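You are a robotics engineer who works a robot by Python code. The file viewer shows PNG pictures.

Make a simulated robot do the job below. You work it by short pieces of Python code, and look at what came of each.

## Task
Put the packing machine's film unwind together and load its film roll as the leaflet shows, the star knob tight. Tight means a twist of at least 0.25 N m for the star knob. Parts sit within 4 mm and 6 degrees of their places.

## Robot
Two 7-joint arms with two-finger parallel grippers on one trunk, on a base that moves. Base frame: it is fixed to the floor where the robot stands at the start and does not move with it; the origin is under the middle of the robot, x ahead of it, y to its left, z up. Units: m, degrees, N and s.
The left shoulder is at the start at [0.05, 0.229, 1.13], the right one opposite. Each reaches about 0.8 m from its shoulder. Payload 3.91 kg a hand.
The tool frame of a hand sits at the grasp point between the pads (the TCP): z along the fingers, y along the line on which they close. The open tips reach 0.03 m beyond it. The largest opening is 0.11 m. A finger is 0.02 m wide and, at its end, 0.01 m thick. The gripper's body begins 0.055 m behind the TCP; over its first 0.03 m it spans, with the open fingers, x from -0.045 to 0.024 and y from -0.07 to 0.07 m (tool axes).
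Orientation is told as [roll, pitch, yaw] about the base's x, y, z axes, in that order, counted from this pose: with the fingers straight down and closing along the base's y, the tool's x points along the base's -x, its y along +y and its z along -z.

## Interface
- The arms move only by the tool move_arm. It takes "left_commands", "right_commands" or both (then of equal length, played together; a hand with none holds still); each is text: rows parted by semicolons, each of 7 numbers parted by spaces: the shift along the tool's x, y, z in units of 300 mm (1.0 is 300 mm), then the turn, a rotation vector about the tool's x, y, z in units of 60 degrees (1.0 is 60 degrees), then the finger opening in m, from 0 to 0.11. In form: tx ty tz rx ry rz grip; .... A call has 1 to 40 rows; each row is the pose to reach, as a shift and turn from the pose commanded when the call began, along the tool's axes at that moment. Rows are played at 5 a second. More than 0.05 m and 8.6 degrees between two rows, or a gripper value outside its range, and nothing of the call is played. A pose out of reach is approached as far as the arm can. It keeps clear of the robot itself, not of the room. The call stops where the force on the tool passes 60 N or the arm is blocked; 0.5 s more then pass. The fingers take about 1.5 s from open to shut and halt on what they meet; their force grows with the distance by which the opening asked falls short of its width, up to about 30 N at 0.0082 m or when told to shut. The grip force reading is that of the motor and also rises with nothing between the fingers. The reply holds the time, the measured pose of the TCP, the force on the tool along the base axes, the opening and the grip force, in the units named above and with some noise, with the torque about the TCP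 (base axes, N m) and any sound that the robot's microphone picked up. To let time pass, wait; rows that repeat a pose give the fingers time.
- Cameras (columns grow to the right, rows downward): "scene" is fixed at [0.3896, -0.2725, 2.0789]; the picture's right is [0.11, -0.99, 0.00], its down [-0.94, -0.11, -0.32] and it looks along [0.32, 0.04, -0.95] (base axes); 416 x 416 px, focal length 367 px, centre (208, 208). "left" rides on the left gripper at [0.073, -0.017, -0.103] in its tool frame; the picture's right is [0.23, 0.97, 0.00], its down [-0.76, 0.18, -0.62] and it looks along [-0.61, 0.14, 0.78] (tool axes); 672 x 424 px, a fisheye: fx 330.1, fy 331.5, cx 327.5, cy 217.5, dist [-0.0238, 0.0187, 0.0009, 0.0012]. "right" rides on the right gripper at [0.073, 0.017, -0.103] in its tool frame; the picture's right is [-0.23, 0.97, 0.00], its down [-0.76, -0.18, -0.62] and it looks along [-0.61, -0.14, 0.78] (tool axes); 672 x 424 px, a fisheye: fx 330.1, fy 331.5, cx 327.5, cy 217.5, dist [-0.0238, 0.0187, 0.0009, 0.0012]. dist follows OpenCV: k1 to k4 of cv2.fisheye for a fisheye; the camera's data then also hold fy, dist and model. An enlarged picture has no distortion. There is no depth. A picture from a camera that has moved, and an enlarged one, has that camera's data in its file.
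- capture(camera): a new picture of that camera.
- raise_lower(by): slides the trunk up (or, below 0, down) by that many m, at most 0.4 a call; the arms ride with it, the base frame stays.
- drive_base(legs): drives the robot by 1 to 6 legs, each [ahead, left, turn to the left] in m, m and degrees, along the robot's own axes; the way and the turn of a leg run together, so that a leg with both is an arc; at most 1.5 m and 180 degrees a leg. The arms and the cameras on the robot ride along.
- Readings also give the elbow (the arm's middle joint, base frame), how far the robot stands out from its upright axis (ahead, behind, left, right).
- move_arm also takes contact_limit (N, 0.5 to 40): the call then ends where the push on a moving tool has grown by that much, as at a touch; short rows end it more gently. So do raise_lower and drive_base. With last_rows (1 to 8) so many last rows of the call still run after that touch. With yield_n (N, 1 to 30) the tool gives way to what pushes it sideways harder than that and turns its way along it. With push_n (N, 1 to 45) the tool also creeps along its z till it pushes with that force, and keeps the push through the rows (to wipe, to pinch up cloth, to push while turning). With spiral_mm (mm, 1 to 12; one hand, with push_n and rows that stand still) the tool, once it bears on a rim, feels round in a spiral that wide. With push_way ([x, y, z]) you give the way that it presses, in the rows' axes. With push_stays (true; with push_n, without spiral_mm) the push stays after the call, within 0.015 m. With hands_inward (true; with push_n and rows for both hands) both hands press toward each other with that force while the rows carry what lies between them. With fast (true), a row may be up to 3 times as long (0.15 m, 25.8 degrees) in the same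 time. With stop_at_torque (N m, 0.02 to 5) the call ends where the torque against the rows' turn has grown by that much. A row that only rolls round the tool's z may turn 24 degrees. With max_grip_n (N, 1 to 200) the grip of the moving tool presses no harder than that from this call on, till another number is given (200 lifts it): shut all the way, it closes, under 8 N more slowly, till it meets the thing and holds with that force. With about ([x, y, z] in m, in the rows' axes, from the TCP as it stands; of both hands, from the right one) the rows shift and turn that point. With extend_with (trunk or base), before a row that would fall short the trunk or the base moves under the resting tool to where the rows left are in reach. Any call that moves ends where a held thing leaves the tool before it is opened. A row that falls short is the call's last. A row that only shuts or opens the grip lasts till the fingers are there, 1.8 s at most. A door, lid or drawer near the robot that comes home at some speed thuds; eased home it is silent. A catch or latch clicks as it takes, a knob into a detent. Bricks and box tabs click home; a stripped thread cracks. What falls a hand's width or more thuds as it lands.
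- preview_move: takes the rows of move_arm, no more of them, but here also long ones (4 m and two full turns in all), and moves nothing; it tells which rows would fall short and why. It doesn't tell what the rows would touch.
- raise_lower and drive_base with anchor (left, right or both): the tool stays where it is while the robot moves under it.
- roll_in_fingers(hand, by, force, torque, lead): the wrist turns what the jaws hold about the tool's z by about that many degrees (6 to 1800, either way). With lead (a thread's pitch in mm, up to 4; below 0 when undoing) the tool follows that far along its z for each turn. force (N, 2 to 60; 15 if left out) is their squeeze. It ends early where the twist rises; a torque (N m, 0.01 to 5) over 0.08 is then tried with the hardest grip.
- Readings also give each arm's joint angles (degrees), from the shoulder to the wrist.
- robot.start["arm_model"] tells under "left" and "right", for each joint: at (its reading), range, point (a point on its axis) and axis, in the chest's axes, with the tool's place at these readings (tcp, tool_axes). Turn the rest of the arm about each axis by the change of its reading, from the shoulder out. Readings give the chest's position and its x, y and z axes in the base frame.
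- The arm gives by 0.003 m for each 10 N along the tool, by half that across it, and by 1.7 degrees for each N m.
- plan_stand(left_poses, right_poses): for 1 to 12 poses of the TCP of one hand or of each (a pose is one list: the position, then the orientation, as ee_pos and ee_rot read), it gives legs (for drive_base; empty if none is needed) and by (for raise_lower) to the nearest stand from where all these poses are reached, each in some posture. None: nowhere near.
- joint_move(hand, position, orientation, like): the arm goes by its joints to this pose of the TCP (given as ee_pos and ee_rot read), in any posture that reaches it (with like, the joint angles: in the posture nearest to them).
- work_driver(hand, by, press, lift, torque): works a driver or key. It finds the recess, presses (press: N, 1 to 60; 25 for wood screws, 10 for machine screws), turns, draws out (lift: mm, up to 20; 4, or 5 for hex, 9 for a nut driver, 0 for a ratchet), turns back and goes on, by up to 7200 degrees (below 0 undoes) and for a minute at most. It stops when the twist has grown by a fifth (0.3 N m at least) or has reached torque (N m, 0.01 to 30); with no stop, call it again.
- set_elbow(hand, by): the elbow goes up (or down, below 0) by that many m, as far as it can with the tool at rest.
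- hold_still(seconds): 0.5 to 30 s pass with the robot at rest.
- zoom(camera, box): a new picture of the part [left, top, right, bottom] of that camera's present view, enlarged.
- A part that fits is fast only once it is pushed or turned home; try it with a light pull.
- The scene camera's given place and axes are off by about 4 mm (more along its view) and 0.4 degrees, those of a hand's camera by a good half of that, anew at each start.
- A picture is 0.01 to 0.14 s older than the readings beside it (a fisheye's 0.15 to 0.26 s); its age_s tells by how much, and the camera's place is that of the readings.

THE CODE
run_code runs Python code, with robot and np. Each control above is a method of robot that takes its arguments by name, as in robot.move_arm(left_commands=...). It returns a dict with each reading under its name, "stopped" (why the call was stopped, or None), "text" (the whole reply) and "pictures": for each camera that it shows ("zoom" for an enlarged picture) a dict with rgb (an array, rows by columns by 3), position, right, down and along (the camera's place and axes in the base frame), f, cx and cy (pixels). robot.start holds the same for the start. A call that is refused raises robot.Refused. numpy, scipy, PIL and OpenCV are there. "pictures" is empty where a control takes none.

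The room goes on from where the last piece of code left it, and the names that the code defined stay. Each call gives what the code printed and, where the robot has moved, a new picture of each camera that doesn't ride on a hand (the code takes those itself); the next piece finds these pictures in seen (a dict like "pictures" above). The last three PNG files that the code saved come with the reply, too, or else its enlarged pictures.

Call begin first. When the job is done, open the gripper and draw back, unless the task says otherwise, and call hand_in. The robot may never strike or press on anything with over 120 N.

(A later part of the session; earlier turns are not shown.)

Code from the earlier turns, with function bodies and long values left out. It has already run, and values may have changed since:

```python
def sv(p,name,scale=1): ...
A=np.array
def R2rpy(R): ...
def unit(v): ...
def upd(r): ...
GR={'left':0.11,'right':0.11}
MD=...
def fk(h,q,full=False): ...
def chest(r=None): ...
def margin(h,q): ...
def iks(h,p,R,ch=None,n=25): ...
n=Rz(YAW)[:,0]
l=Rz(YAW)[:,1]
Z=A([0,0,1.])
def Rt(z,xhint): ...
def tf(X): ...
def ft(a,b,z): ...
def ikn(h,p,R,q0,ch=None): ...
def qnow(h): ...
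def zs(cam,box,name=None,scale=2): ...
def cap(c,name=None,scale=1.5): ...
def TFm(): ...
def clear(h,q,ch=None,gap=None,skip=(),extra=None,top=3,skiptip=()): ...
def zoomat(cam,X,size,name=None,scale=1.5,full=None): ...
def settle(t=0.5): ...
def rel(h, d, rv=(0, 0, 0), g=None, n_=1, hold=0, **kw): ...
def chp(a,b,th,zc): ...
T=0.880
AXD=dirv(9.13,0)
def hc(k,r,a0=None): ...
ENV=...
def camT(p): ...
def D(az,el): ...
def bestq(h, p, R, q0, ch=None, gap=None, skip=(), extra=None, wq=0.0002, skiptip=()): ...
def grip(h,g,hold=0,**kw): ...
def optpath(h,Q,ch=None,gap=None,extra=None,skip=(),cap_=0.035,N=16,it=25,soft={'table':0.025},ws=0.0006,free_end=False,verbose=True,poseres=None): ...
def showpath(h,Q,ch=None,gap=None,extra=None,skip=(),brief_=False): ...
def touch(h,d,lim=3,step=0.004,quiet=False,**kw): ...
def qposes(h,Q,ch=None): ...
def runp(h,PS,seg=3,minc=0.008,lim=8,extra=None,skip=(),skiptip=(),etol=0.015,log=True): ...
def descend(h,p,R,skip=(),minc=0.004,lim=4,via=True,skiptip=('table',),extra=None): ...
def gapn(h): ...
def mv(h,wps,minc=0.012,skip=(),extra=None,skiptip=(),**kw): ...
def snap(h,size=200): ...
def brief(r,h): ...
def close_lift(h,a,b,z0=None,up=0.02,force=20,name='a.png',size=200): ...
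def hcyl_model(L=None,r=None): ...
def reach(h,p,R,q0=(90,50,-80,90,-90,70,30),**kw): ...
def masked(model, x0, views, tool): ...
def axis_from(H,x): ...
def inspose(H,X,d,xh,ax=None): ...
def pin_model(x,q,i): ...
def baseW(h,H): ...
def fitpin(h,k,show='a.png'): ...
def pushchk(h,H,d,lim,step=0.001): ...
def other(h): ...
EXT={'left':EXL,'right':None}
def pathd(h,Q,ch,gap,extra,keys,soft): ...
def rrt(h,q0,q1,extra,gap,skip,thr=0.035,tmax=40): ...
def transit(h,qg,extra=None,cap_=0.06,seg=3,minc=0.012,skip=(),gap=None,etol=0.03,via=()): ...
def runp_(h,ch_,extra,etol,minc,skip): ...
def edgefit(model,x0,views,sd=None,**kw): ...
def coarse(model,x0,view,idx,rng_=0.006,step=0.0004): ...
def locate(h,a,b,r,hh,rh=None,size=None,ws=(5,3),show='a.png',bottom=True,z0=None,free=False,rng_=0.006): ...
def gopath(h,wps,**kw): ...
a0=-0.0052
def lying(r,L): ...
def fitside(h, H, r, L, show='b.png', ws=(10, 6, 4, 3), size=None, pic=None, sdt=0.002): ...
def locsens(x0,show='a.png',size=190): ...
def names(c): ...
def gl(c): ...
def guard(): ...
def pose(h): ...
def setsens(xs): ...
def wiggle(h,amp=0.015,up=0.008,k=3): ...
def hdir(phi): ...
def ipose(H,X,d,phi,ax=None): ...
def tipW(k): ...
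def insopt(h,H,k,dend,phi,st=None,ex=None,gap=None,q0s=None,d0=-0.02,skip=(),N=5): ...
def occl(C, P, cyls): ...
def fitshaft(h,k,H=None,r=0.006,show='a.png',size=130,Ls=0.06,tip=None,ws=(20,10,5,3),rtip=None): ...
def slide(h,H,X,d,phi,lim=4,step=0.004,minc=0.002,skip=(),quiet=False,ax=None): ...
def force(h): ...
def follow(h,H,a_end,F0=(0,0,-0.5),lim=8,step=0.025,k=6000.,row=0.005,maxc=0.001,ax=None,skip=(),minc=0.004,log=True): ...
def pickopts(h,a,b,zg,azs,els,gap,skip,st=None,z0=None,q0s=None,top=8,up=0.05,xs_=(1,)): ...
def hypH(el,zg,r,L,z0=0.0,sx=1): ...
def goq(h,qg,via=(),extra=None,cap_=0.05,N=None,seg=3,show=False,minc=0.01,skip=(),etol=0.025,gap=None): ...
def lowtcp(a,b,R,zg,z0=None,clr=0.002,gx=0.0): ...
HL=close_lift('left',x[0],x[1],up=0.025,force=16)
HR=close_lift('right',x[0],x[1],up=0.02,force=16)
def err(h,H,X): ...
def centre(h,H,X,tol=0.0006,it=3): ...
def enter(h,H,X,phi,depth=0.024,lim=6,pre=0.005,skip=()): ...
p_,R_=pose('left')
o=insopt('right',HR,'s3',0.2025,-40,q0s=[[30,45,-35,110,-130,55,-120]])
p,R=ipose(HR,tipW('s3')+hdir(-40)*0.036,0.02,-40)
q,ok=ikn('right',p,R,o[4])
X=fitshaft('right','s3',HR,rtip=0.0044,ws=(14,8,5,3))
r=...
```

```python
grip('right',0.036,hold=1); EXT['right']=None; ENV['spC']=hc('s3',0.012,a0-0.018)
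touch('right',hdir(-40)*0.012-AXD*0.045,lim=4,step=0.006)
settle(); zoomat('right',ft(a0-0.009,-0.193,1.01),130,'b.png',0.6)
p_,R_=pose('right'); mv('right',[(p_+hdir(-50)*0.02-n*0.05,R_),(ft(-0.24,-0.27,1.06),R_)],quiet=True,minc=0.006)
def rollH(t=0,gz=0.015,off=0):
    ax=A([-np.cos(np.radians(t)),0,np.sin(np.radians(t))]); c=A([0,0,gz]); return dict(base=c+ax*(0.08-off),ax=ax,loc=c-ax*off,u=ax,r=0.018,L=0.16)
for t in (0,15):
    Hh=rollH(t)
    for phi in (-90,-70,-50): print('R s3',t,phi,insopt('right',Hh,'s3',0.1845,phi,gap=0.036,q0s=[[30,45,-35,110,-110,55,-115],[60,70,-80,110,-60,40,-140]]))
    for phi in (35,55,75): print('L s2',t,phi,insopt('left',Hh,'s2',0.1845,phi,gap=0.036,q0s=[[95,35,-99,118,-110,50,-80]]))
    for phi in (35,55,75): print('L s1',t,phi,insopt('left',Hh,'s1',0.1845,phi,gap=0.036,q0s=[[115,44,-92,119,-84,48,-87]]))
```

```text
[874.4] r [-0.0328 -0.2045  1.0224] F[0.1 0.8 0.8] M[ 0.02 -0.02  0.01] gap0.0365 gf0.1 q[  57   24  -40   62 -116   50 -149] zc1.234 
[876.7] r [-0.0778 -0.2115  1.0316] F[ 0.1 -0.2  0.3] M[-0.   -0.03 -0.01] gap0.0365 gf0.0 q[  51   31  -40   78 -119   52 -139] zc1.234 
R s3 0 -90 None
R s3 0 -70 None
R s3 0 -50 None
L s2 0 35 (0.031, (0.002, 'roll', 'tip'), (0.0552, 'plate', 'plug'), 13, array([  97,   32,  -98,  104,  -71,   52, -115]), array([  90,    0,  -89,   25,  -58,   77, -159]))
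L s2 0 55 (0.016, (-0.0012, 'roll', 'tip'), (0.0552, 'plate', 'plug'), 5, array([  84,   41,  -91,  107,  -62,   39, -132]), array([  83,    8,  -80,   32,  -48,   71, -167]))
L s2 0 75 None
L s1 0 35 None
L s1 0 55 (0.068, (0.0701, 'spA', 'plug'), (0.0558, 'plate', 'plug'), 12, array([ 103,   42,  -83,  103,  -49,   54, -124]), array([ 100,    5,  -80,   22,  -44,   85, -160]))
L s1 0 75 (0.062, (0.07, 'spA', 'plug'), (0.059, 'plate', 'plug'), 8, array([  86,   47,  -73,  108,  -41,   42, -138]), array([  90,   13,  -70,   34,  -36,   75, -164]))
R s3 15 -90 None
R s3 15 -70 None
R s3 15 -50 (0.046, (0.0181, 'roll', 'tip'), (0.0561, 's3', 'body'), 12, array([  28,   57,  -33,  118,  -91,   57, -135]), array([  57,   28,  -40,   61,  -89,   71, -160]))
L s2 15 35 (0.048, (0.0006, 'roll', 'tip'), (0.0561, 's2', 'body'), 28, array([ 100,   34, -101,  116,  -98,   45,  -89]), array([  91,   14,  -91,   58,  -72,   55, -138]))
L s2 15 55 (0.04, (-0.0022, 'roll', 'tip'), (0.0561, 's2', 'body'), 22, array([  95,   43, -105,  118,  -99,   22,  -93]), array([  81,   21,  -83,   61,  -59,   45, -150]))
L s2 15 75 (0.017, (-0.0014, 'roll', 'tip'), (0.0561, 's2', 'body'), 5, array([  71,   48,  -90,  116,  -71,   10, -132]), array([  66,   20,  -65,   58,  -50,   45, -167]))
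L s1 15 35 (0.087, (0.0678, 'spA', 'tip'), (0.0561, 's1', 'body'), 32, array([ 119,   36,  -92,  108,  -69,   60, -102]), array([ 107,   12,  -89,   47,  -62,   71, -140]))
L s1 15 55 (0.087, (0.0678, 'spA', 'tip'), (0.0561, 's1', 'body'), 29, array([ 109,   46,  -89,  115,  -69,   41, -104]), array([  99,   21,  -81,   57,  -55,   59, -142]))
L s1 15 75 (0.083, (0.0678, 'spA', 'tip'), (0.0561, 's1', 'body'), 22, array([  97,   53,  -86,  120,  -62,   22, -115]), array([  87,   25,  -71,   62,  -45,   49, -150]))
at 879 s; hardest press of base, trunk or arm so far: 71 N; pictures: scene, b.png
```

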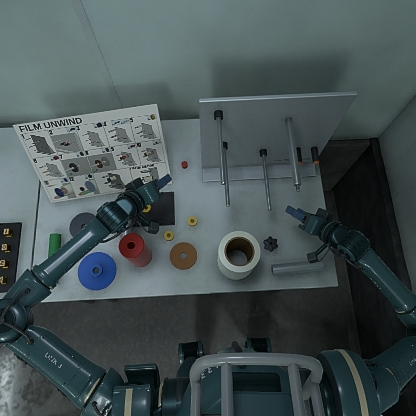

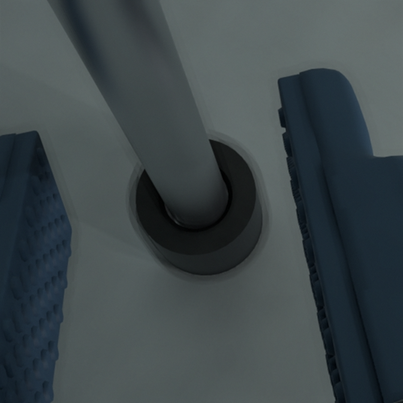

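```python
def sideR(u,t): # tool axes for a roller whose leading end points along u (world), slanted t degrees
    c,s=np.cos(np.radians(t)),np.sin(np.radians(t)); return Rt(-Z*c+u*s,-u*c-Z*s)
def sideopts(h,c,us_,ts,gap,skip,gz=0.016,q0s=None,off=0,up=0.06,st=None):
    ch=chp(*st) if st is not None else chest()
    for az in us_:
        for t in ts:
            u=D(az,0); R=sideR(u,t); p=ft(*c)+u*off-R[:,2]*gz; best=None
            for q0 in (q0s or [x[1] for x in iks(h,p,R,ch,n=8) if x[0]>3][:3]):
                q,ok=bestq(h,p,R,A(q0,float),ch,gap,skip,None,skiptip=('table',))
                if not ok: continue
                q2,ok=ikn(h,p+Z*up,R,q,ch); cl=min(clear(h,qq,ch,gap,skip,None,1,('table',))[0] for qq in (q,q2)); mg=min(margin(h,q),margin(h,q2))
                o=(round(min(cl[0],0.03)+0.001*min(mg,25),3),cl,round(mg),q.round().astype(int))
                if ok and (best is None or o[0]>best[0]): best=o
            print('  ',az,t,best)
for t in (15,25):
  for off in (0,0.015):
    for phi in (25,35,45): print('L s2',t,off,phi,insopt('left',rollH(t,0.017,off),'s2',0.1845,phi,gap=0.036,d0=-0.008,q0s=[[95,35,-99,118,-110,50,-80]]))
for t in (15,25):
    for phi in (-75,-60,-45): print('R s3',t,phi,insopt('right',rollH(t),'s3',0.1845,phi,gap=0.036,d0=-0.008,q0s=[[30,45,-35,110,-110,55,-115]]))
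print('green'); sideopts('left',(-0.30,0.498,T+0.018),(0,180),(15,25),0.055,('green',))
print('gray2'); sideopts('left',(-0.166,0.266,T+0.0215),(0,180),(15,25),0.055,('gray2',))
print('gray1'); sideopts('right',(-0.366,-0.285,T+0.018),(90,-90),(15,25),0.055,('gray1',))
```

```text
L s2 15 0 25 (0.052, (0.005, 'roll', 'tip'), (0.058, 's2', 'body'), 33, array([ 104,   28, -102,  111,  -93,   54,  -92]), array([  94,   10,  -95,   55,  -76,   61, -135]))
L s2 15 0 35 (0.05, (0.0022, 'roll', 'tip'), (0.058, 's2', 'body'), 30, array([ 100,   34, -101,  114,  -96,   45,  -92]), array([  91,   15,  -91,   58,  -72,   55, -138]))
L s2 15 0 45 (0.048, (0.0001, 'roll', 'tip'), (0.058, 's2', 'body'), 29, array([  96,   39, -101,  115,  -96,   35,  -94]), array([  86,   19,  -87,   60,  -67,   50, -143]))
L s2 15 0.015 25 (0.056, (0.0081, 'roll', 'tip'), (0.058, 's2', 'body'), 30, array([ 104,   27, -102,  107,  -92,   54,  -95]), array([  94,    7,  -95,   47,  -75,   62, -139]))
L s2 15 0.015 35 (0.052, (0.0042, 'roll', 'tip'), (0.058, 's2', 'body'), 30, array([ 100,   33, -101,  110,  -93,   45,  -96]), array([  90,   12,  -91,   51,  -71,   57, -142]))
L s2 15 0.015 45 (0.048, (0.0008, 'roll', 'tip'), (0.058, 's2', 'body'), 25, array([  96,   38, -101,  112,  -93,   35,  -98]), array([  86,   16,  -86,   54,  -65,   51, -147]))
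L s2 25 0 25 (0.052, (0.0044, 'roll', 'tip'), (0.0501, 's2', 'body'), 27, array([ 102,   28, -101,  117, -111,   57,  -77]), array([  95,   14,  -97,   68,  -90,   52, -120]))
L s2 25 0 35 (0.047, (0.0017, 'roll', 'tip'), (0.0501, 's2', 'body'), 24, array([  97,   34,  -99,  120, -117,   50,  -75]), array([  92,   19,  -94,   70,  -87,   45, -121]))
L s2 25 0 45 (0.043, (-0.0003, 'roll', 'tip'), (0.0501, 's2', 'body'), 22, array([  90,   40,  -96,  122, -123,   41,  -73]), array([  88,   23,  -92,   72,  -82,   37, -126]))
L s2 25 0.015 25 (0.056, (0.0085, 'roll', 'tip'), (0.0501, 's2', 'body'), 30, array([ 102,   28, -102,  114, -110,   56,  -80]), array([  94,   12,  -97,   62,  -88,   52, -124]))
L s2 25 0.015 35 (0.053, (0.0051, 'roll', 'tip'), (0.0501, 's2', 'body'), 27, array([  97,   34, -100,  117, -115,   48,  -78]), array([  91,   17,  -93,   65,  -85,   45, -126]))
L s2 25 0.015 45 (0.049, (0.0018, 'roll', 'tip'), (0.0501, 's2', 'body'), 25, array([  91,   39,  -97,  119, -120,   39,  -76]), array([  87,   20,  -90,   67,  -79,   39, -130]))
R s3 15 -75 None
R s3 15 -60 (0.043, (0.0246, 'roll', 'tip'), (0.0561, 's3', 'body'), 6, array([  22,   54,  -29,  113,  -80,   53, -146]), array([  54,   28,  -36,   58,  -80,   69, -166]))
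R s3 15 -45 (0.054, (0.0218, 'roll', 'tip'), (0.0561, 's3', 'body'), 15, array([  33,   55,  -36,  117,  -95,   62, -132]), array([  59,   28,  -42,   63,  -93,   72, -157]))
R s3 25 -75 (0.046, (0.0296, 'roll', 'tip'), (0.0482, 's3', 'body'), 4, array([   2,   40,   -9,  114,  -82,   50, -153]), array([  40,   24,  -19,   65,  -80,   62, -168]))
R s3 25 -60 (0.056, (0.0253, 'roll', 'tip'), (0.0483, 's3', 'body'), 13, array([  16,   57,  -27,  120,  -92,   41, -137]), array([  47,   31,  -34,   70,  -86,   57, -159]))
R s3 25 -45 (0.063, (0.0227, 'roll', 'tip'), (0.0483, 's3', 'body'), 20, array([  26,   57,  -34,  124, -109,   54, -123]), array([  52,   32,  -40,   75, -101,   62, -149]))
green
   0 15 (0.055, (0.0402, 'blue', 'finger'), 47, array([ 31,  78, -44,  82,  81, -61,   0]))
   0 25 (0.04, (0.039, 'blue', 'finger'), 10, array([ -52,  130,  -16,   88, -150,  -12,  -82]))
   180 15 (0.055, (0.0431, 'blue', 'tip'), 25, array([  83,   58, -109,   52,  -79,   83,   -8]))
   180 25 (0.049, (0.0425, 'blue', 'tip'), 19, array([  82,   47, -119,   33,  -70,   91,  -17]))
gray2
   0 15 (0.003, (-0.022, 'core', 'cam'), 36, array([ 62,  46, -70,  78,  64, -72,  30]))
   0 25 (-0.005, (-0.0303, 'core', 'cam'), 53, array([ 75,  52, -94,  86,  64, -54,  43]))
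   180 15 (0.019, (0.0018, 'rack', 'tip'), 17, array([ 85,  -3, 128,  27,  51,  84, -19]))
   180 25 None
gray1
   90 15 (0.053, (0.0516, 'knob', 'tip'), 23, array([ 65,  67, -88, 116,  82, -64, -41]))
   90 25 (0.055, (0.0502, 'knob', 'tip'), 26, array([ 15,  56, -26, 114,  77, -82, -56]))
   -90 15 (0.014, (0.0037, 'roll', 'cam'), 11, array([ 63,  50, -85, 117,  62, -98, 158]))
   -90 25 (-0.008, (-0.0124, 'roll', 'cam'), 4, array([  68,   43,  -93,  114,   60, -105,  163]))
at 879 s; hardest press of base, trunk or arm so far: 71 N; pictures: none, as the robot has not moved
```

```python
GR['right']=0.058
R=sideR(D(90,0),20); p=ft(-0.366,-0.285,T+0.018)-R[:,2]*0.016
q,ok,mg,cl=reach('right',p+Z*0.09,R,[35,60,-45,115,79,-75,-50],gap=0.058); print(q.round(),ok,mg,cl, qnow('right').round())
Q=A([qnow('right')+(q-qnow('right'))*t for t in np.linspace(0,1,9)]); showpath('right',Q,gap=0.058)
print(MD['right']['rg'].T, MD['left']['rg'].T)
```

```text
[ 40.  66. -42. 121.  88. -85. -43.] True 23 (0.065, 'gray1', 'tip') [  29.   60.  -29.  119. -116.   52. -122.]
0 [-0.241 -0.268  1.059] z [ 0.6  0.5 -0.6] x [-0.8  0.4 -0.5] [  29   60  -29  119 -116   52 -122] 0.055 s3 tip
1 [-0.258 -0.213  1.115] z [ 0.6  0.8 -0.3] x [-0.8  0.6 -0. ] [  30   61  -30  120  -91   35 -112] 0.043 main finger
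2 [-0.256 -0.202  1.179] z [0.6 0.8 0. ] x [-0.7  0.5  0.5] [  31   61  -32  120  -65   18 -102] 0.021 main finger
3 [-0.231 -0.229  1.22 ] z [0.7 0.7 0.2] x [-0.4  0.1  0.9] [ 33  62 -34 120 -40   0 -93] 0.019 main finger
4 [-0.198 -0.271  1.213] z [0.9 0.4 0.2] x [-0.  -0.3  0.9] [ 34  63 -35 120 -14 -17 -83] 0.011 main finger
5 [-0.182 -0.306  1.161] z [ 1.   0.3 -0.1] x [ 0.3 -0.7  0.7] [ 36  64 -37 120  12 -34 -73] 0.008 main tip
6 [-0.204 -0.317  1.086] z [ 0.8  0.2 -0.5] x [ 0.3 -0.9  0.2] [ 37  64 -38 120  37 -51 -63] 0.038 main finger
7 [-0.27  -0.307  1.023] z [ 0.5  0.3 -0.8] x [ 0.2 -1.  -0.2] [ 38  65 -40 121  63 -68 -53] 0.069 main body
8 [-0.366 -0.29   1.003] z [ 0.   0.3 -0.9] x [ 0.  -0.9 -0.3] [ 40  66 -42 121  88 -85 -43] 0.054 gray1 tip
[[ -66.  -23. -147.    2. -164. -115. -172.]
 [ 170.  147.  147.  144.  164.  115.  172.]] [[ -66.  -23. -147.    2. -164. -115. -172.]
 [ 170.  147.  147.  144.  164.  115.  172.]]
at 879 s; hardest press of base, trunk or arm so far: 71 N; pictures: none, as the robot has not moved
```

```python
def qpose(h,q): cp_,cR_=chest(); p,R=fk(h,A(q,float)); return cR_@p+cp_,cR_@R
def jmove(h,q1,minc=0.04,gap=None,extra=None,dry=False):
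    q0=qnow(h); q1=A(q1,float); gap=max(gapn(h),GR[h]) if gap is None else gap; extra=EXT[h] if extra is None else extra
    w=min(clear(h,q0+(q1-q0)*t,gap=gap,extra=extra,top=1)[0] for t in np.linspace(0,1,25)); print('  jmove worst',w)
    if dry: return w
    if w[0]<minc: raise RuntimeError('jmove')
    p,R=qpose(h,q1); r=upd(robot.joint_move(hand=h,position=[float(v) for v in p],orientation=[float(v) for v in R2rpy(R)],like=[float(v) for v in q1])); brief(r,h); return r
qa=A([38,85,-42,118,-110,52,-115.]); qb=A([40,82,-44,120,88,-70,-43.])
print(tf(qpose('right',qa)[0]),tf(qpose('right',qb)[0]))
showpath('right',A([qa+(qb-qa)*t for t in np.linspace(0,1,7)]),gap=0.058)
```

```text
[-0.2688 -0.4175  1.0525] [-0.3415 -0.3726  1.0177]
0 [-0.269 -0.417  1.052] z [ 0.6  0.1 -0.8] x [-0.7  0.5 -0.5] [  38   85  -42  118 -110   52 -115] 0.12 rwall elbow
1 [-0.267 -0.329  1.101] z [ 0.6  0.6 -0.5] x [-0.6  0.8  0.1] [  38   84  -42  118  -77   32 -103] 0.083 main tip
2 [-0.245 -0.311  1.172] z [ 0.7  0.7 -0.1] x [-0.3  0.5  0.8] [ 39  84 -43 119 -44  11 -91] 0.047 main tip
3 [-0.212 -0.354  1.197] z [ 0.9  0.4 -0. ] x [ 0.  -0.1  1. ] [ 39  84 -43 119 -11  -9 -79] 0.032 main tip
4 [-0.202 -0.404  1.151] z [ 1.   0.1 -0.2] x [ 0.3 -0.7  0.6] [ 39  83 -43 119  22 -29 -67] 0.079 main tip
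5 [-0.245 -0.412  1.068] z [ 0.7  0.1 -0.7] x [ 0.2 -1.   0.1] [ 40  82 -44 120  55 -50 -55] 0.122 rwall elbow
6 [-0.341 -0.373  1.018] z [ 0.2  0.3 -0.9] x [-0.2 -0.9 -0.3] [ 40  82 -44 120  88 -70 -43] 0.068 gray1 tip
at 879 s; hardest press of base, trunk or arm so far: 71 N; pictures: none, as the robot has not moved
```

```python
qa=A([42,98,-48,118,-110,52,-115.]); qb=A([44,96,-48,118,88,-66,-43.])
print(min(clear('right',qa+(qb-qa)*t,gap=0.058,top=1)[0] for t in np.linspace(0,1,15)))
goq('right',qa,N=6)
jmove('right',qb)
goq('right',q,N=6)
def locroll(h,a,b,az,z0=0.0,show='a.png',size=400,rng_=0.008):
    settle(); X=ft(a,b,T+0.018+z0); pic=zoomat(h,X,size); q=camT(pic); x0=A([a,b,az/100,0.018,0.16,z0])
    m=masked(hcyl_model(),x0,[(pic,q)],[(*pose(h),gapn(h))]); x=coarse(m,x0,(pic,q),(0,1),rng_)
    x=edgefit(m,x,[(pic,q)],sd=[.01,.01,.003,0,0,0],ws=(12,7,4,3),show=show,w_=500,gain=1.6); print(x); return x
cap('right','b.png',1.2); x=locroll('right',-0.366,-0.285,90)
```

```text
(0.1137, 'main', 'tip')
  path 6 worst 0.06 s3 tip 1
[884.1] r [-0.3019 -0.508   1.07  ] F[-0.5  0.4 -0.9] M[ 0.04  0.01 -0.01] gap0.0571 gf0.0 q[  35   99  -42  118 -109   51 -115] zc1.233 
  jmove worst (0.114, 'main', 'tip')
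[889.1] r [-0.3478 -0.4707  1.0466] F[ 0.1 -0.6 -0.1] M[-0.01 -0.03  0.  ] gap0.0571 gf0.1 q[ 42  96 -46 118  88 -66 -43] zc1.233 
  path 6 worst 0.063 gray1 tip 4
[892.1] r [-0.366  -0.2913  1.0012] F[-0.9  0.   0.3] M[-0.02  0.    0.01] gap0.0571 gf0.1 q[ 44  67 -47 120  89 -83 -44] zc1.233 
  edges 58 of 80 inl 57 med 0.17
[-0.3714 -0.2849  0.9283  0.018   0.16    0.    ]
at 893 s; hardest press of base, trunk or arm so far: 71 N; pictures: scene, b.png, a.png
```

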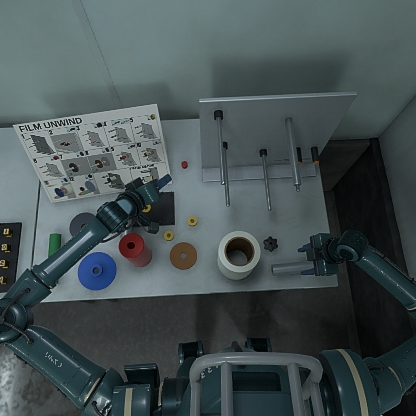

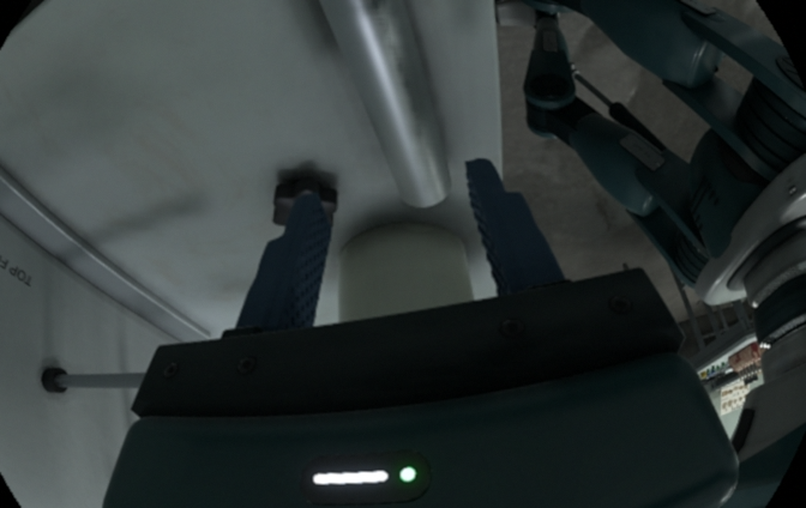

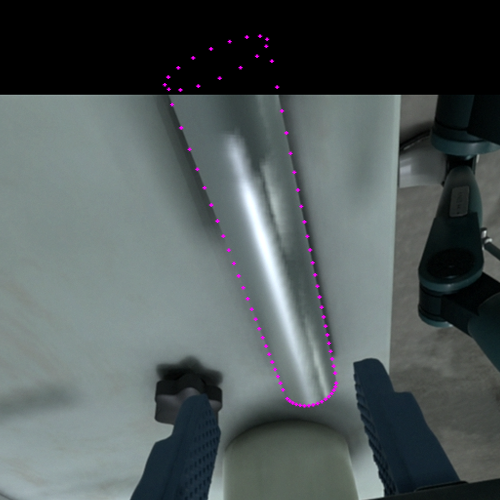

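```python
def pickroll(h,x,t,name,gz=0.016,off=0.0,force=22,z0=0.0,up=0.02,skip=()):
    u=D(x[2]*100,0); R=sideR(u,t); c=ft(x[0],x[1],T+0.018+z0); p=c+u*off-R[:,2]*gz
    descend(h,p,R,skip=(name,)+tuple(skip),minc=0.003)
    settle(); H=close_lift(h,x[0],x[1],z0=T+0.018+z0,up=up,force=force,size=300); H.update(u=H['R'].T@u,r=0.018,L=0.16); del ENV[name]
    H['loc'][1]=0; H['u']=unit(H['u']*A([1,0,1])); H['ax']=H['u']; H['base']=H['loc']+H['u']*0.08
    EXT[h]=([H['loc']+H['u']*d_ for d_ in np.linspace(-0.072,0.072,13)],0.02); return H
F_0=force('right'); HR=pickroll('right',x,20,'gray1'); print(F_0,force('right'),HR['base'],HR['ax'])
Ht=dict(HR); fitside('right',Ht,0.018,0.16,size=420,show=None)
wiggle('right',amp=0.01,up=0.01,k=2); Ht=dict(HR); fitside('right',Ht,0.018,0.16,size=420);
```

```text
[898.7] r [-0.3714 -0.2909  0.9123] F[ 0.4  0.1 -0.1] M[-0.03  0.04  0.01] gap0.0571 gf0.0 q[ 36  65 -55 116  81 -72 -51] zc1.233 
     clear [(0.0519, 'knob', 'tip'), (0.0762, 'table', 'body')]
[900.9] r [-0.3714 -0.2913  0.9123] F[-0.1  0.   0.3] M[ 0.03 -0.    0.04] gap0.0345 gf18.2 q[ 36  65 -55 116  81 -72 -51] zc1.233 
[903.6] r [-0.3702 -0.2911  0.9336] F[-0.2 -0.3 -1.2] M[-0.02 -0.02  0.  ] gap0.0345 gf18.3 q[ 38  66 -53 117  83 -75 -50] zc1.233 
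  gap 0.0345 -> 0.0345 loc [-0.0011 -0.0003  0.0156]
[-0.2 -0.2 -0.4] [-0.2 -0.3 -1.2] [-0.0764  0.      0.0429] [-0.9403 -0.      0.3404]
  edges 39 of 44 inl 37 med 0.11
  in hand d(mm) [1.42 1.26 0.18] tilt [ 0.   -0.16] base [-0.0773 -0.      0.0445] ax [-0.9403 -0.0028  0.3404]
[905.6] r [-0.3708 -0.2918  0.9334] F[ 0.1  0.8 -2.4] M[0.   0.   0.02] gap0.0345 gf17.9 q[ 38  66 -53 117  83 -75 -50] zc1.233 
  edges 34 of 44 inl 34 med 0.09
  in hand d(mm) [1.42 1.31 0.22] tilt [ 0.01 -0.13] base [-0.0772  0.      0.0446] ax [-0.9402 -0.0022  0.3405]
at 907 s; hardest press of base, trunk or arm so far: 71 N; pictures: scene, a.png, b.png
```

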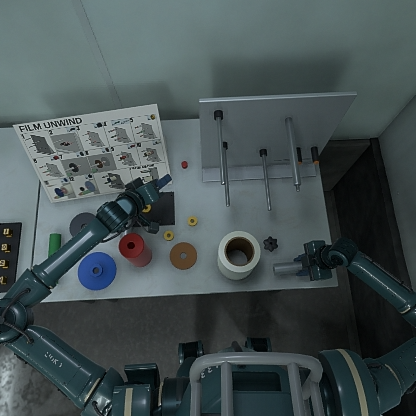

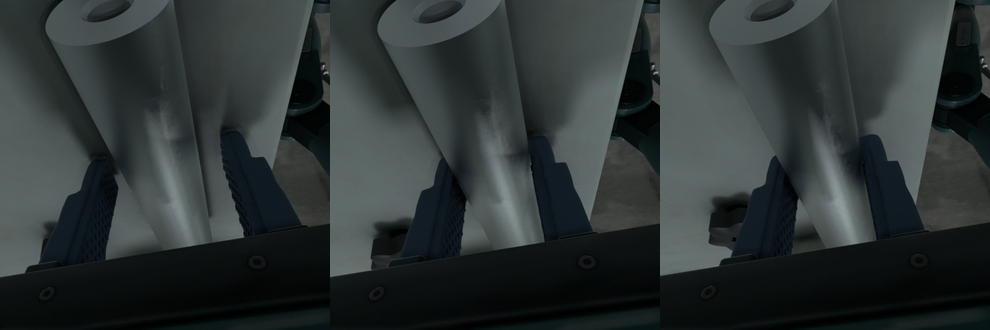

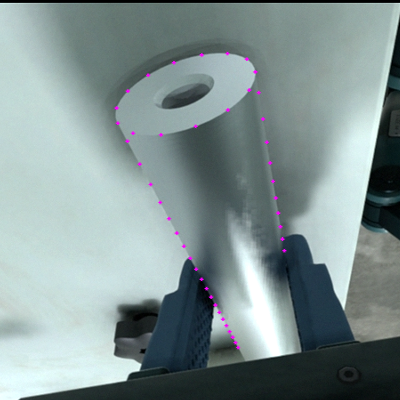

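```python
HR['base']=(HR['base']+Ht['base'])/2; HR['ax']=Ht['ax']; EXT['right']=([HR['base']-HR['ax']*d_ for d_ in np.linspace(0.015,0.145,12)],0.0195)
o=insopt('right',HR,'s3',0.1845,-45,d0=-0.03,q0s=[[35,56,-40,120,78,-58,52]]); print(o)
X3=tipW('s3')+l*-0.0004+Z*-0.0008
p,R=ipose(HR,X3+hdir(-70)*0.02,0.03,-45); q,ok=ikn('right',p,R,o[4]); print(q.round(),ok,clear('right',q,extra=EXT['right']))
p_,R_=pose('right'); mv('right',(p_+Z*0.05-l*0.02,R_),extra=EXT['right'],quiet=True,step=0.015)
goq('right',q,N=10)
Ht=dict(HR); fitside('right',Ht,0.018,0.16,size=420,show=None); cap('right','b.png',1.2)
```

```text
(0.053, (0.0156, 'roll', 'tip'), (0.0533, 's3', 'body'), 18, array([ 29,  61, -38, 126,  79, -53,  56]), array([ 56,  32, -43,  70,  85, -66,  27]))
[ 28.  65. -36. 125.  84. -52.  52.] True [(0.0277, 's3', 'held'), (0.0345, 'roll', 'tip'), (0.077, 'knob', 'tip')]
  path 10 worst 0.028 s3 held 9
[912.9] r [-0.3263 -0.223   1.0266] F[ 0.2 -1.5 -1.4] M[0.02 0.02 0.02] gap0.0345 gf18.5 q[ 34  69 -43 125  86 -47  52] zc1.235 
  edges 42 of 44 inl 39 med 0.12
  in hand d(mm) [1.51 1.39 0.25] tilt [-0.06  0.  ] base [-0.0773  0.0002  0.0446] ax [-0.9407  0.      0.3394]
at 913 s; hardest press of base, trunk or arm so far: 71 N; pictures: scene, b.png
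```

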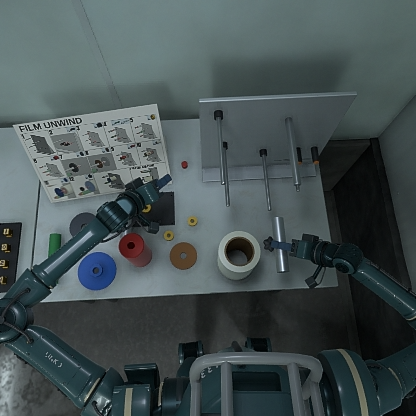

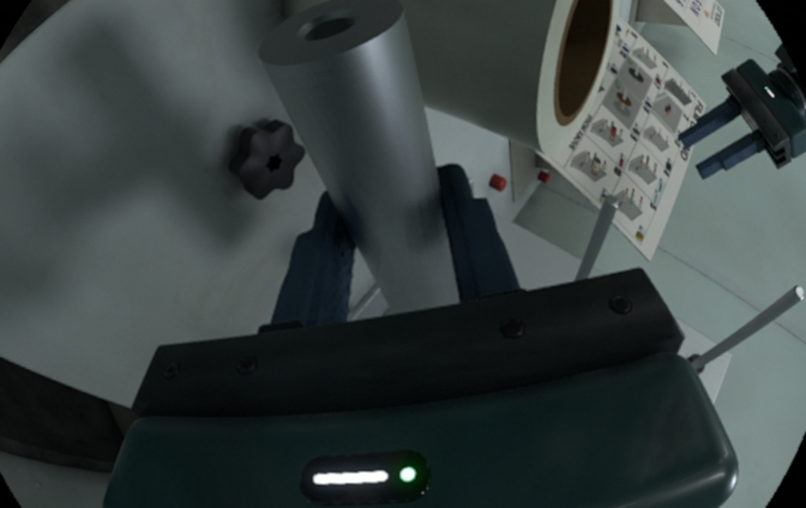

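```python
r,F0=enter('right',HR,X3,-45,depth=0.02); print(F0@TFm())
Ht=dict(HR); fitside('right',Ht,0.018,0.16,size=420,show=None);
```

```text
centred [-4.9 -0.1 -0.1]
[920.4] r [-0.2749 -0.2058  1.0211] F[-0.4 -0.4 -1.9] M[-0.01  0.03  0.03] gap0.0345 gf18.0 q[ 40  57 -46 114  83 -54  50] zc1.235 
    [19.9 -1.8  1. ]
[ 0.4269  0.1331 -2.7   ]
  edges 41 of 44 inl 40 med 0.17
  in hand d(mm) [1.51 1.46 0.21] tilt [-0.05 -0.04] base [-0.0773  0.0002  0.0447] ax [-0.9406 -0.0007  0.3395]
at 920 s; hardest press of base, trunk or arm so far: 71 N; pictures: scene, 1321_zoom.png
```

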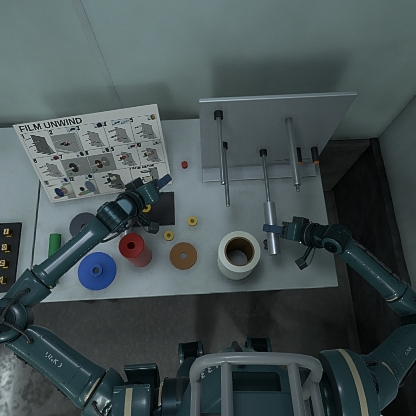

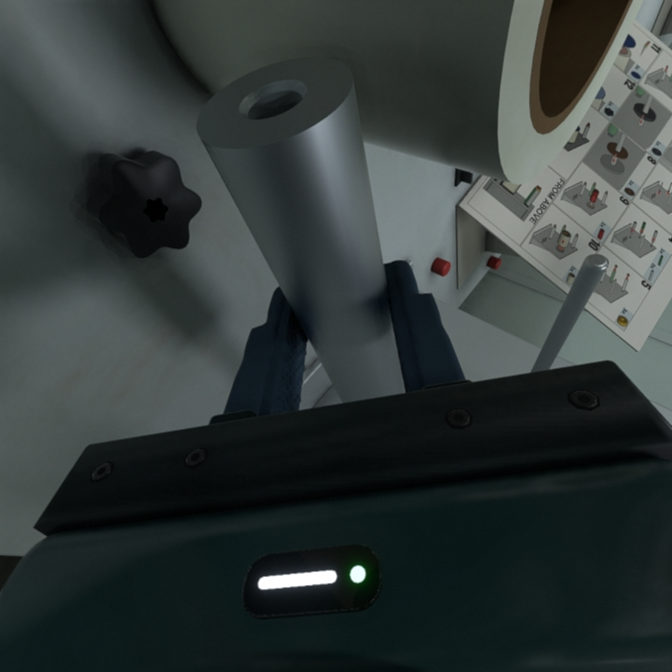

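```python
r=follow('right',HR,-0.018,F0=(0,0,-1.8),lim=9)
Ht=dict(HR); fitside('right',Ht,0.018,0.16,size=420,show=None); print(tf(baseW('right',Ht))); cap('right','b.png',1.2)
```

```text
[-0.1624 -0.1937  1.0103] [-0.3  3.4 -1.6] (0.0472, 'roll', 'tip') mg 32.5  []
   [-0.1378 -0.1937  1.0103] [ 0.   0.9 -1.4] (0.0493, 'main', 'body') mg 38.5  []
   [-0.1137 -0.194   1.0096] [-0.9  3.6  0.4] (0.0442, 'main', 'body') mg 44.4  []
   [-0.087  -0.1945  1.0104] [-0.5  1.5 -2.8] (0.044, 'main', 'body') mg 50.8  []
   [-0.0627 -0.1938  1.0099] [ 0.3  0.6 -2. ] (0.0431, 'main', 'body') mg 53.2  []
   [-0.0384 -0.1951  1.0112] [ 0.1  1.  -1.9] (0.0433, 'main', 'body') mg 52.0  []
   [-0.0233 -0.1932  1.0088] [-3.6 -1.5 -1. ] (0.043, 'main', 'body') mg 51.5 STOP []
[931.5] r [-0.1103 -0.2041  1.0197] F[-3.6 -1.5 -1. ] M[-0.01  0.16  0.07] gap0.0345 gf18.0 q[ 58  33 -48  69  89 -64  27] zc1.236 STOP stopped in row 7 (right hand): the force on the tool changed by as much as was asked; the commanded 
  edges 40 of 44 inl 40 med 0.08
  in hand d(mm) [1.49 1.5  0.16] tilt [-0.53  0.  ] base [-0.0775  0.0002  0.0441] ax [-0.9434  0.      0.3317]
[-0.0226 -0.1931  1.0088]
at 932 s; hardest press of base, trunk or arm so far: 71 N; pictures: scene, b.png
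```

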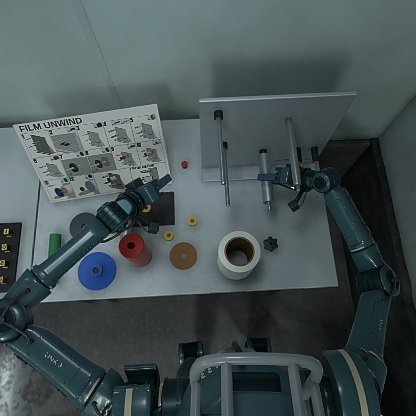

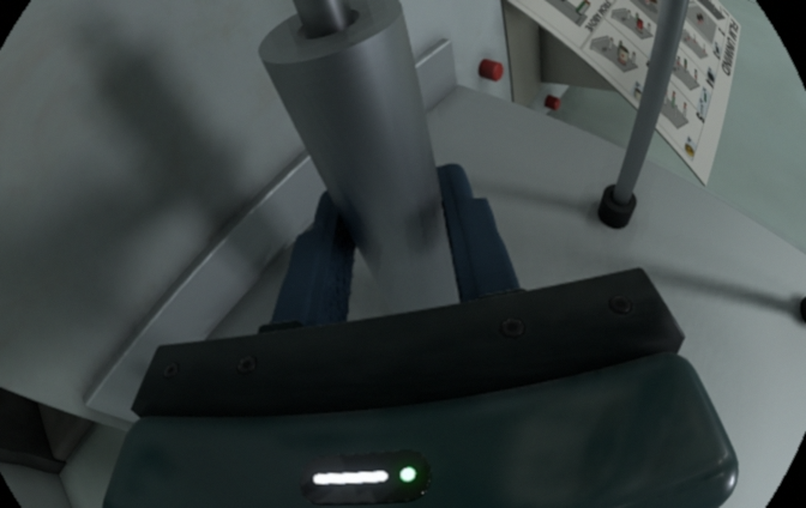

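```python
grip('right',0.054,hold=1); EXT['right']=None; ENV['rC']=hc('s3',0.018,-0.1835)
touch('right',hdir(-50)*0.04-AXD*0.01,lim=4,step=0.008)
p_,R_=pose('right'); mv('right',[(p_+hdir(-80)*0.04-n*0.06,R_),(ft(-0.28,-0.40,1.08),R_)],quiet=True,minc=0.006)
GR['left']=0.058
R=sideR(D(180,0),17); p=ft(-0.30,0.498,T+0.018)-R[:,2]*0.017
q,ok,mg,cl=reach('left',p+Z*0.08,R,[83,58,-109,52,-79,83,-8],gap=0.058); print(q.round(),ok,mg,cl, qnow('left').round())
goq('left',q)
cap('left','b.png',1.2); x=locroll('left',-0.30,0.498,180)
```

```text
[933.0] r [-0.1104 -0.204   1.0197] F[-0.1  0.4  0.1] M[-0.03  0.    0.02] gap0.0537 gf0.0 q[ 58  33 -48  69  89 -64  27] zc1.236 
[935.1] r [-0.1199 -0.236   1.0472] F[ 0.8 -0.5 -0.1] M[0.03 0.04 0.03] gap0.0537 gf0.0 q[ 59  38 -46  73  91 -67  27] zc1.236 
[  93.   61. -109.   56.  -81.   94.   -7.] True 21 (0.0558, 'green', 'tip') [ 109.   54. -112.  102.  -96.   28. -109.]
  path 10 worst 0.051 green tip 9
[945.2] l [-0.2939  0.4988  0.994 ] F[ 0.   0.2 -0.3] M[-0.02 -0.01 -0.03] gap0.0575 gf0.2 q[ 100   58 -124   55  -73   89   -8] zc1.238 
  q off by [  7.  -3. -15.  -1.   9.  -5.  -1.]
  edges 56 of 80 inl 56 med 0.37
[-0.2984  0.499   1.8051  0.018   0.16    0.    ]
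at 946 s; hardest press of base, trunk or arm so far: 71 N; pictures: scene, b.png, a.png
```

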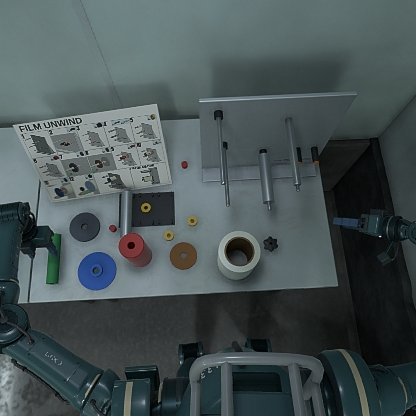

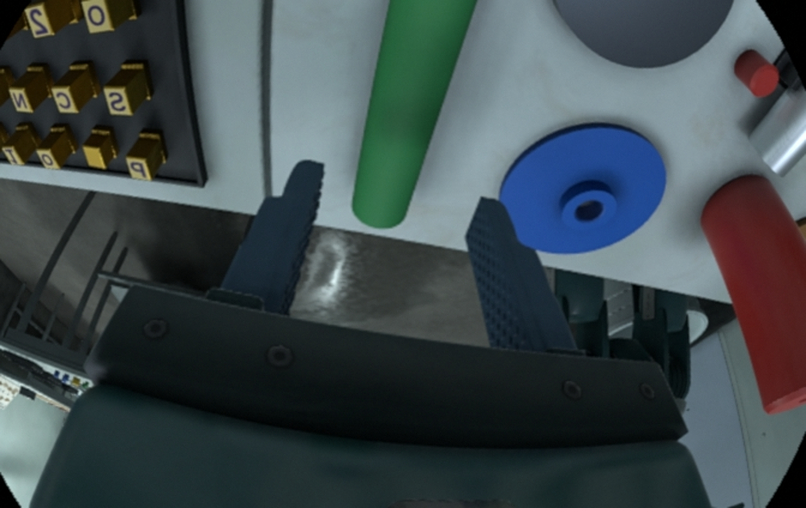

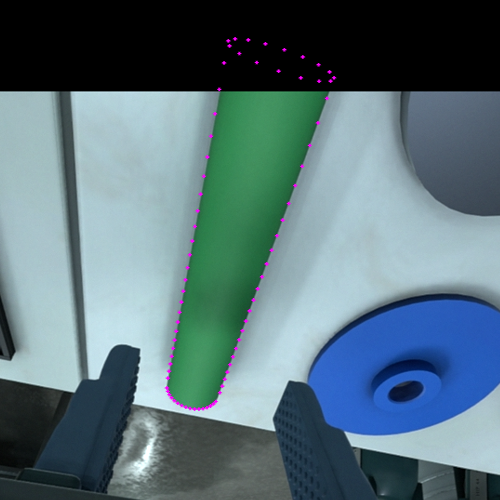

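```python
HL=pickroll('left',x,17,'green',gz=0.018,off=0.012); print(HL['base'],HL['ax'])
Ht=dict(HL); fitside('left',Ht,0.018,0.16,size=420,show=None)
wiggle('left',amp=0.01,up=0.01,k=2); Ht=dict(HL); fitside('left',Ht,0.018,0.16,size=420);
```

```text
[950.0] l [-0.3064  0.4978  0.9153] F[ 0.1 -0.2  0.7] M[ 0.01 -0.04  0.03] gap0.0575 gf0.2 q[  89   57 -123   52  -71   80  -10] zc1.238 
     clear [(0.0397, 'blue', 'tip'), (0.0647, 'dark', 'finger')]
[952.1] l [-0.3065  0.498   0.9152] F[-0.5  0.2 -0.2] M[0.   0.02 0.03] gap0.0347 gf17.9 q[  89   57 -123   52  -71   80  -10] zc1.238 
[954.8] l [-0.3058  0.5001  0.9351] F[ 0.6 -0.2 -1.7] M[0.04 0.02 0.02] gap0.0347 gf17.3 q[  92   58 -123   54  -72   83   -9] zc1.238 
  gap 0.0347 -> 0.0347 loc [ 0.0128 -0.0009  0.0141]
[-0.0637  0.      0.0375] [-0.9563  0.      0.2924]
  edges 33 of 50 inl 33 med 0.05
  in hand d(mm) [-0.24  1.39 -0.01] tilt [0.16 0.25] base [-0.063   0.0003  0.0389] ax [-0.9554  0.0044  0.2951]
[956.8] l [-0.3048  0.4998  0.9335] F[ 0.6  0.  -2.3] M[-0.02  0.06  0.  ] gap0.0347 gf18.2 q[  91   58 -122   54  -72   83   -9] zc1.238 
  edges 33 of 50 inl 33 med 0.05
  in hand d(mm) [-0.    1.35 -0.02] tilt [0.11 0.22] base [-0.0633  0.0003  0.0389] ax [-0.9557  0.0039  0.2943]
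at 958 s; hardest press of base, trunk or arm so far: 71 N; pictures: scene, a.png, b.png
```

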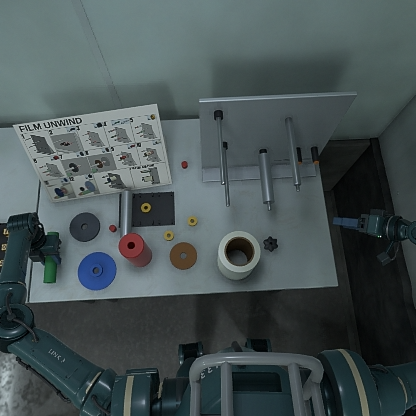

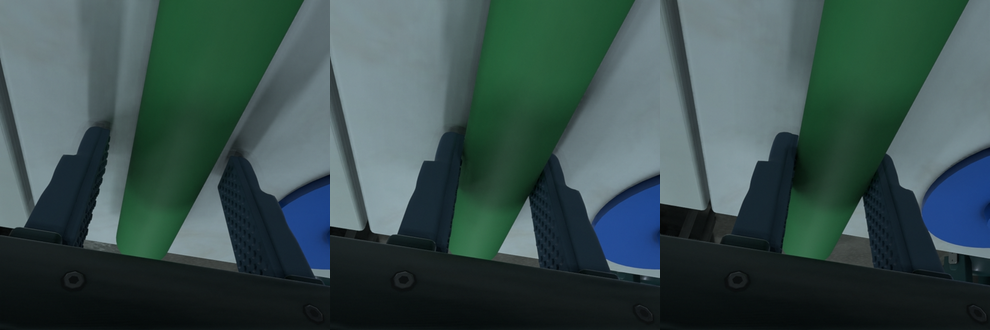

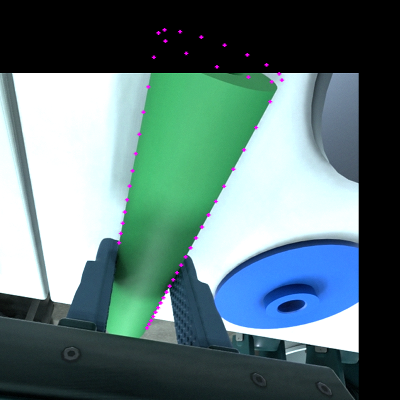

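```python
Ht=dict(HL); Ht['loc']=HL['loc']+HL['u']*0.004
pic=zs('left',[250,0,550,300]); fitside('left',Ht,0.018,0.16,pic=pic,ws=(14,8,5,3));
```

```text
edges 37 of 49 inl 37 med 0.08
  in hand d(mm) [1.01 1.29 0.06] tilt [0.16 0.27] base [-0.0681  0.0004  0.0404] ax [-0.9555  0.0046  0.295 ]
at 958 s; hardest press of base, trunk or arm so far: 71 N; pictures: b.png
```

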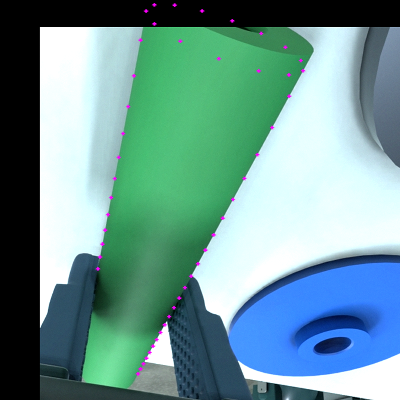

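```python
Ht=dict(HL); Ht['loc']=HL['loc']+HL['u']*0.002
fitside('left',Ht,0.018,0.16,pic=pic,ws=(14,8,5,3),show=None)
e1=unit(np.cross([0,1,0],HL['u'])); HL['base']=Ht['base']-e1*0.0006; HL['ax']=Ht['ax']; HL['loc']=HL['base']-HL['ax']*0.08; HL['u']=HL['ax']
EXT['left']=([HL['base']-HL['ax']*d_ for d_ in np.linspace(0.015,0.145,12)],0.0195)
for phi in (20,25,30): print(phi,insopt('left',HL,'s2',0.1845,phi,d0=-0.012,q0s=[[104,28,-102,111,-93,54,-92]]))
X2=tipW('s2')+l*-0.0009+Z*-0.001
p,R=ipose(HL,X2+Z*0.035+l*0.02,0.025,25); q,ok=ikn('left',p,R,[104,28,-102,111,-93,54,-92]); print(q.round(),ok,clear('left',q,extra=EXT['left']))
p_,R_=pose('left'); qv,ok=ikn('left',p_+Z*0.2-l*0.05,R_,qnow('left')); print(qv.round(),ok)
Q=optpath('left',[qnow('left'),qv,q],extra=EXT['left'],cap_=0.05,N=14,it=10,soft={'table':0.02})
```

```text
edges 38 of 49 inl 38 med 0.11
  in hand d(mm) [-0.    1.13 -0.01] tilt [-0.05  0.19] base [-0.0653  0.0003  0.0391] ax [-0.9565  0.0034  0.2916]
20 (0.046, (-0.0013, 's1', 'flange'), (0.0581, 's2', 'body'), 29, array([ 107,   25, -105,  109,  -94,   56,  -90]), array([  96,    6,  -99,   50,  -78,   62, -135]))
25 (0.054, (0.0066, 'roll', 'tip'), (0.0581, 's2', 'body'), 32, array([ 105,   28, -104,  111,  -96,   52,  -90]), array([  94,    9,  -97,   53,  -76,   59, -136]))
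30 (0.052, (0.005, 'roll', 'tip'), (0.0581, 's2', 'body'), 32, array([ 103,   31, -104,  112,  -97,   48,  -90]), array([  93,   12,  -95,   55,  -75,   56, -137]))
[ 108.   32. -101.  115.  -92.   56.  -92.] True [(0.0324, 's2', 'held'), (0.0416, 'roll', 'tip'), (0.0904, 's1', 'plug')]
[ 119.   62. -120.   68.  -75.  108.    3.] True
0 [-0.305  0.499  0.934] z [-0.3 -0.  -1. ] x [ 1.   0.  -0.3] [  91   58 -122   54  -72   83   -9] 0.017 table held
1 [-0.283  0.472  0.974] z [-0.3 -0.  -1. ] x [ 1.  -0.1 -0.3] [  97   58 -121   58  -74   86  -11] 0.029 table held
2 [-0.268  0.445  1.012] z [-0.2 -0.  -1. ] x [ 0.9 -0.2 -0.2] [ 101   57 -119   62  -75   89  -13] 0.06 dark held
3 [-0.256  0.418  1.044] z [-0.2  0.  -1. ] x [ 0.9 -0.4 -0.2] [ 105   56 -118   67  -76   91  -16] 0.087 blue held
4 [-0.247  0.388  1.069] z [-0.2  0.1 -1. ] x [ 0.8 -0.5 -0.2] [ 108   55 -116   72  -77   93  -20] 0.11 core finger
5 [-0.239  0.356  1.089] z [-0.1  0.1 -1. ] x [ 0.7 -0.7 -0.1] [ 110   54 -115   76  -79   92  -25] 0.087 core tip
6 [-0.231  0.32   1.103] z [-0.   0.1 -1. ] x [ 0.6 -0.8 -0.1] [ 112   52 -114   81  -80   91  -30] 0.067 core tip
7 [-0.224  0.28   1.114] z [ 0.   0.1 -1. ] x [ 0.3 -0.9 -0.1] [ 113   50 -112   86  -82   88  -37] 0.053 core tip
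8 [-0.219  0.234  1.121] z [ 0.1  0.1 -1. ] x [ 0.1 -1.  -0.1] [ 113   47 -110   91  -83   84  -45] 0.049 core tip
9 [-0.22   0.183  1.121] z [ 0.2  0.  -1. ] x [-0.2 -1.  -0.1] [ 112   44 -109   96  -85   80  -53] 0.05 core tip
10 [-0.228  0.129  1.12 ] z [ 0.3 -0.  -1. ] x [-0.5 -0.9 -0.1] [ 112   42 -107  100  -87   74  -62] 0.057 core tip
11 [-0.245  0.073  1.119] z [ 0.3 -0.1 -0.9] x [-0.7 -0.7 -0.1] [ 110   39 -105  105  -88   69  -72] 0.073 roll held
12 [-0.271  0.017  1.119] z [ 0.3 -0.3 -0.9] x [-0.9 -0.4 -0.2] [ 109   36 -103  110  -90   63  -82] 0.05 roll held
13 [-0.307 -0.036  1.121] z [ 0.3 -0.4 -0.9] x [-1.  -0.1 -0.3] [ 108   32 -101  115  -92   56  -92] 0.032 s2 held
at 958 s; hardest press of base, trunk or arm so far: 71 N; pictures: none, as the robot has not moved
```

```python
runp('left',qposes('left',Q)[1:],seg=3,lim=None,extra=EXT['left'],etol=0.03,log=False)
Ht=dict(HL); fitside('left',Ht,0.018,0.16,pic=zs('left',[250,0,550,300]),show=None)
p,R=ipose(HL,X2+Z*0.006,0.012,25); r=mv('left',(p,R),extra=EXT['left'],contact_limit=3,step=0.006,minc=0.004)
cap('right','b.png',1.2); zoomat('right',X2-AXD*0.06,170,'a.png',1)
```

```text
[968.1] l [-0.3067 -0.0338  1.1196] F[ 0.6 -0.2 -2.1] M[ 0.02 -0.03  0.  ] gap0.0347 gf18.0 q[ 108   33 -100  115  -91   57  -92] zc1.235 
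  edges 38 of 50 inl 38 med 0.15
  in hand d(mm) [-0.06  0.59  0.01] tilt [0.08 0.03] base [-0.0652  0.0003  0.0392] ax [-0.9561  0.0039  0.293 ]
[970.0] l [-0.2946 -0.057   1.0923] F[-0.5  0.1 -2.2] M[ 0.01 -0.03  0.  ] gap0.0347 gf17.8 q[ 104   28 -102  111  -95   54  -90] zc1.235 
     clear [(0.0119, 'roll', 'tip'), (0.0689, 's2', 'tip')]
at 970 s; hardest press of base, trunk or arm so far: 71 N; pictures: scene, b.png, a.png
```

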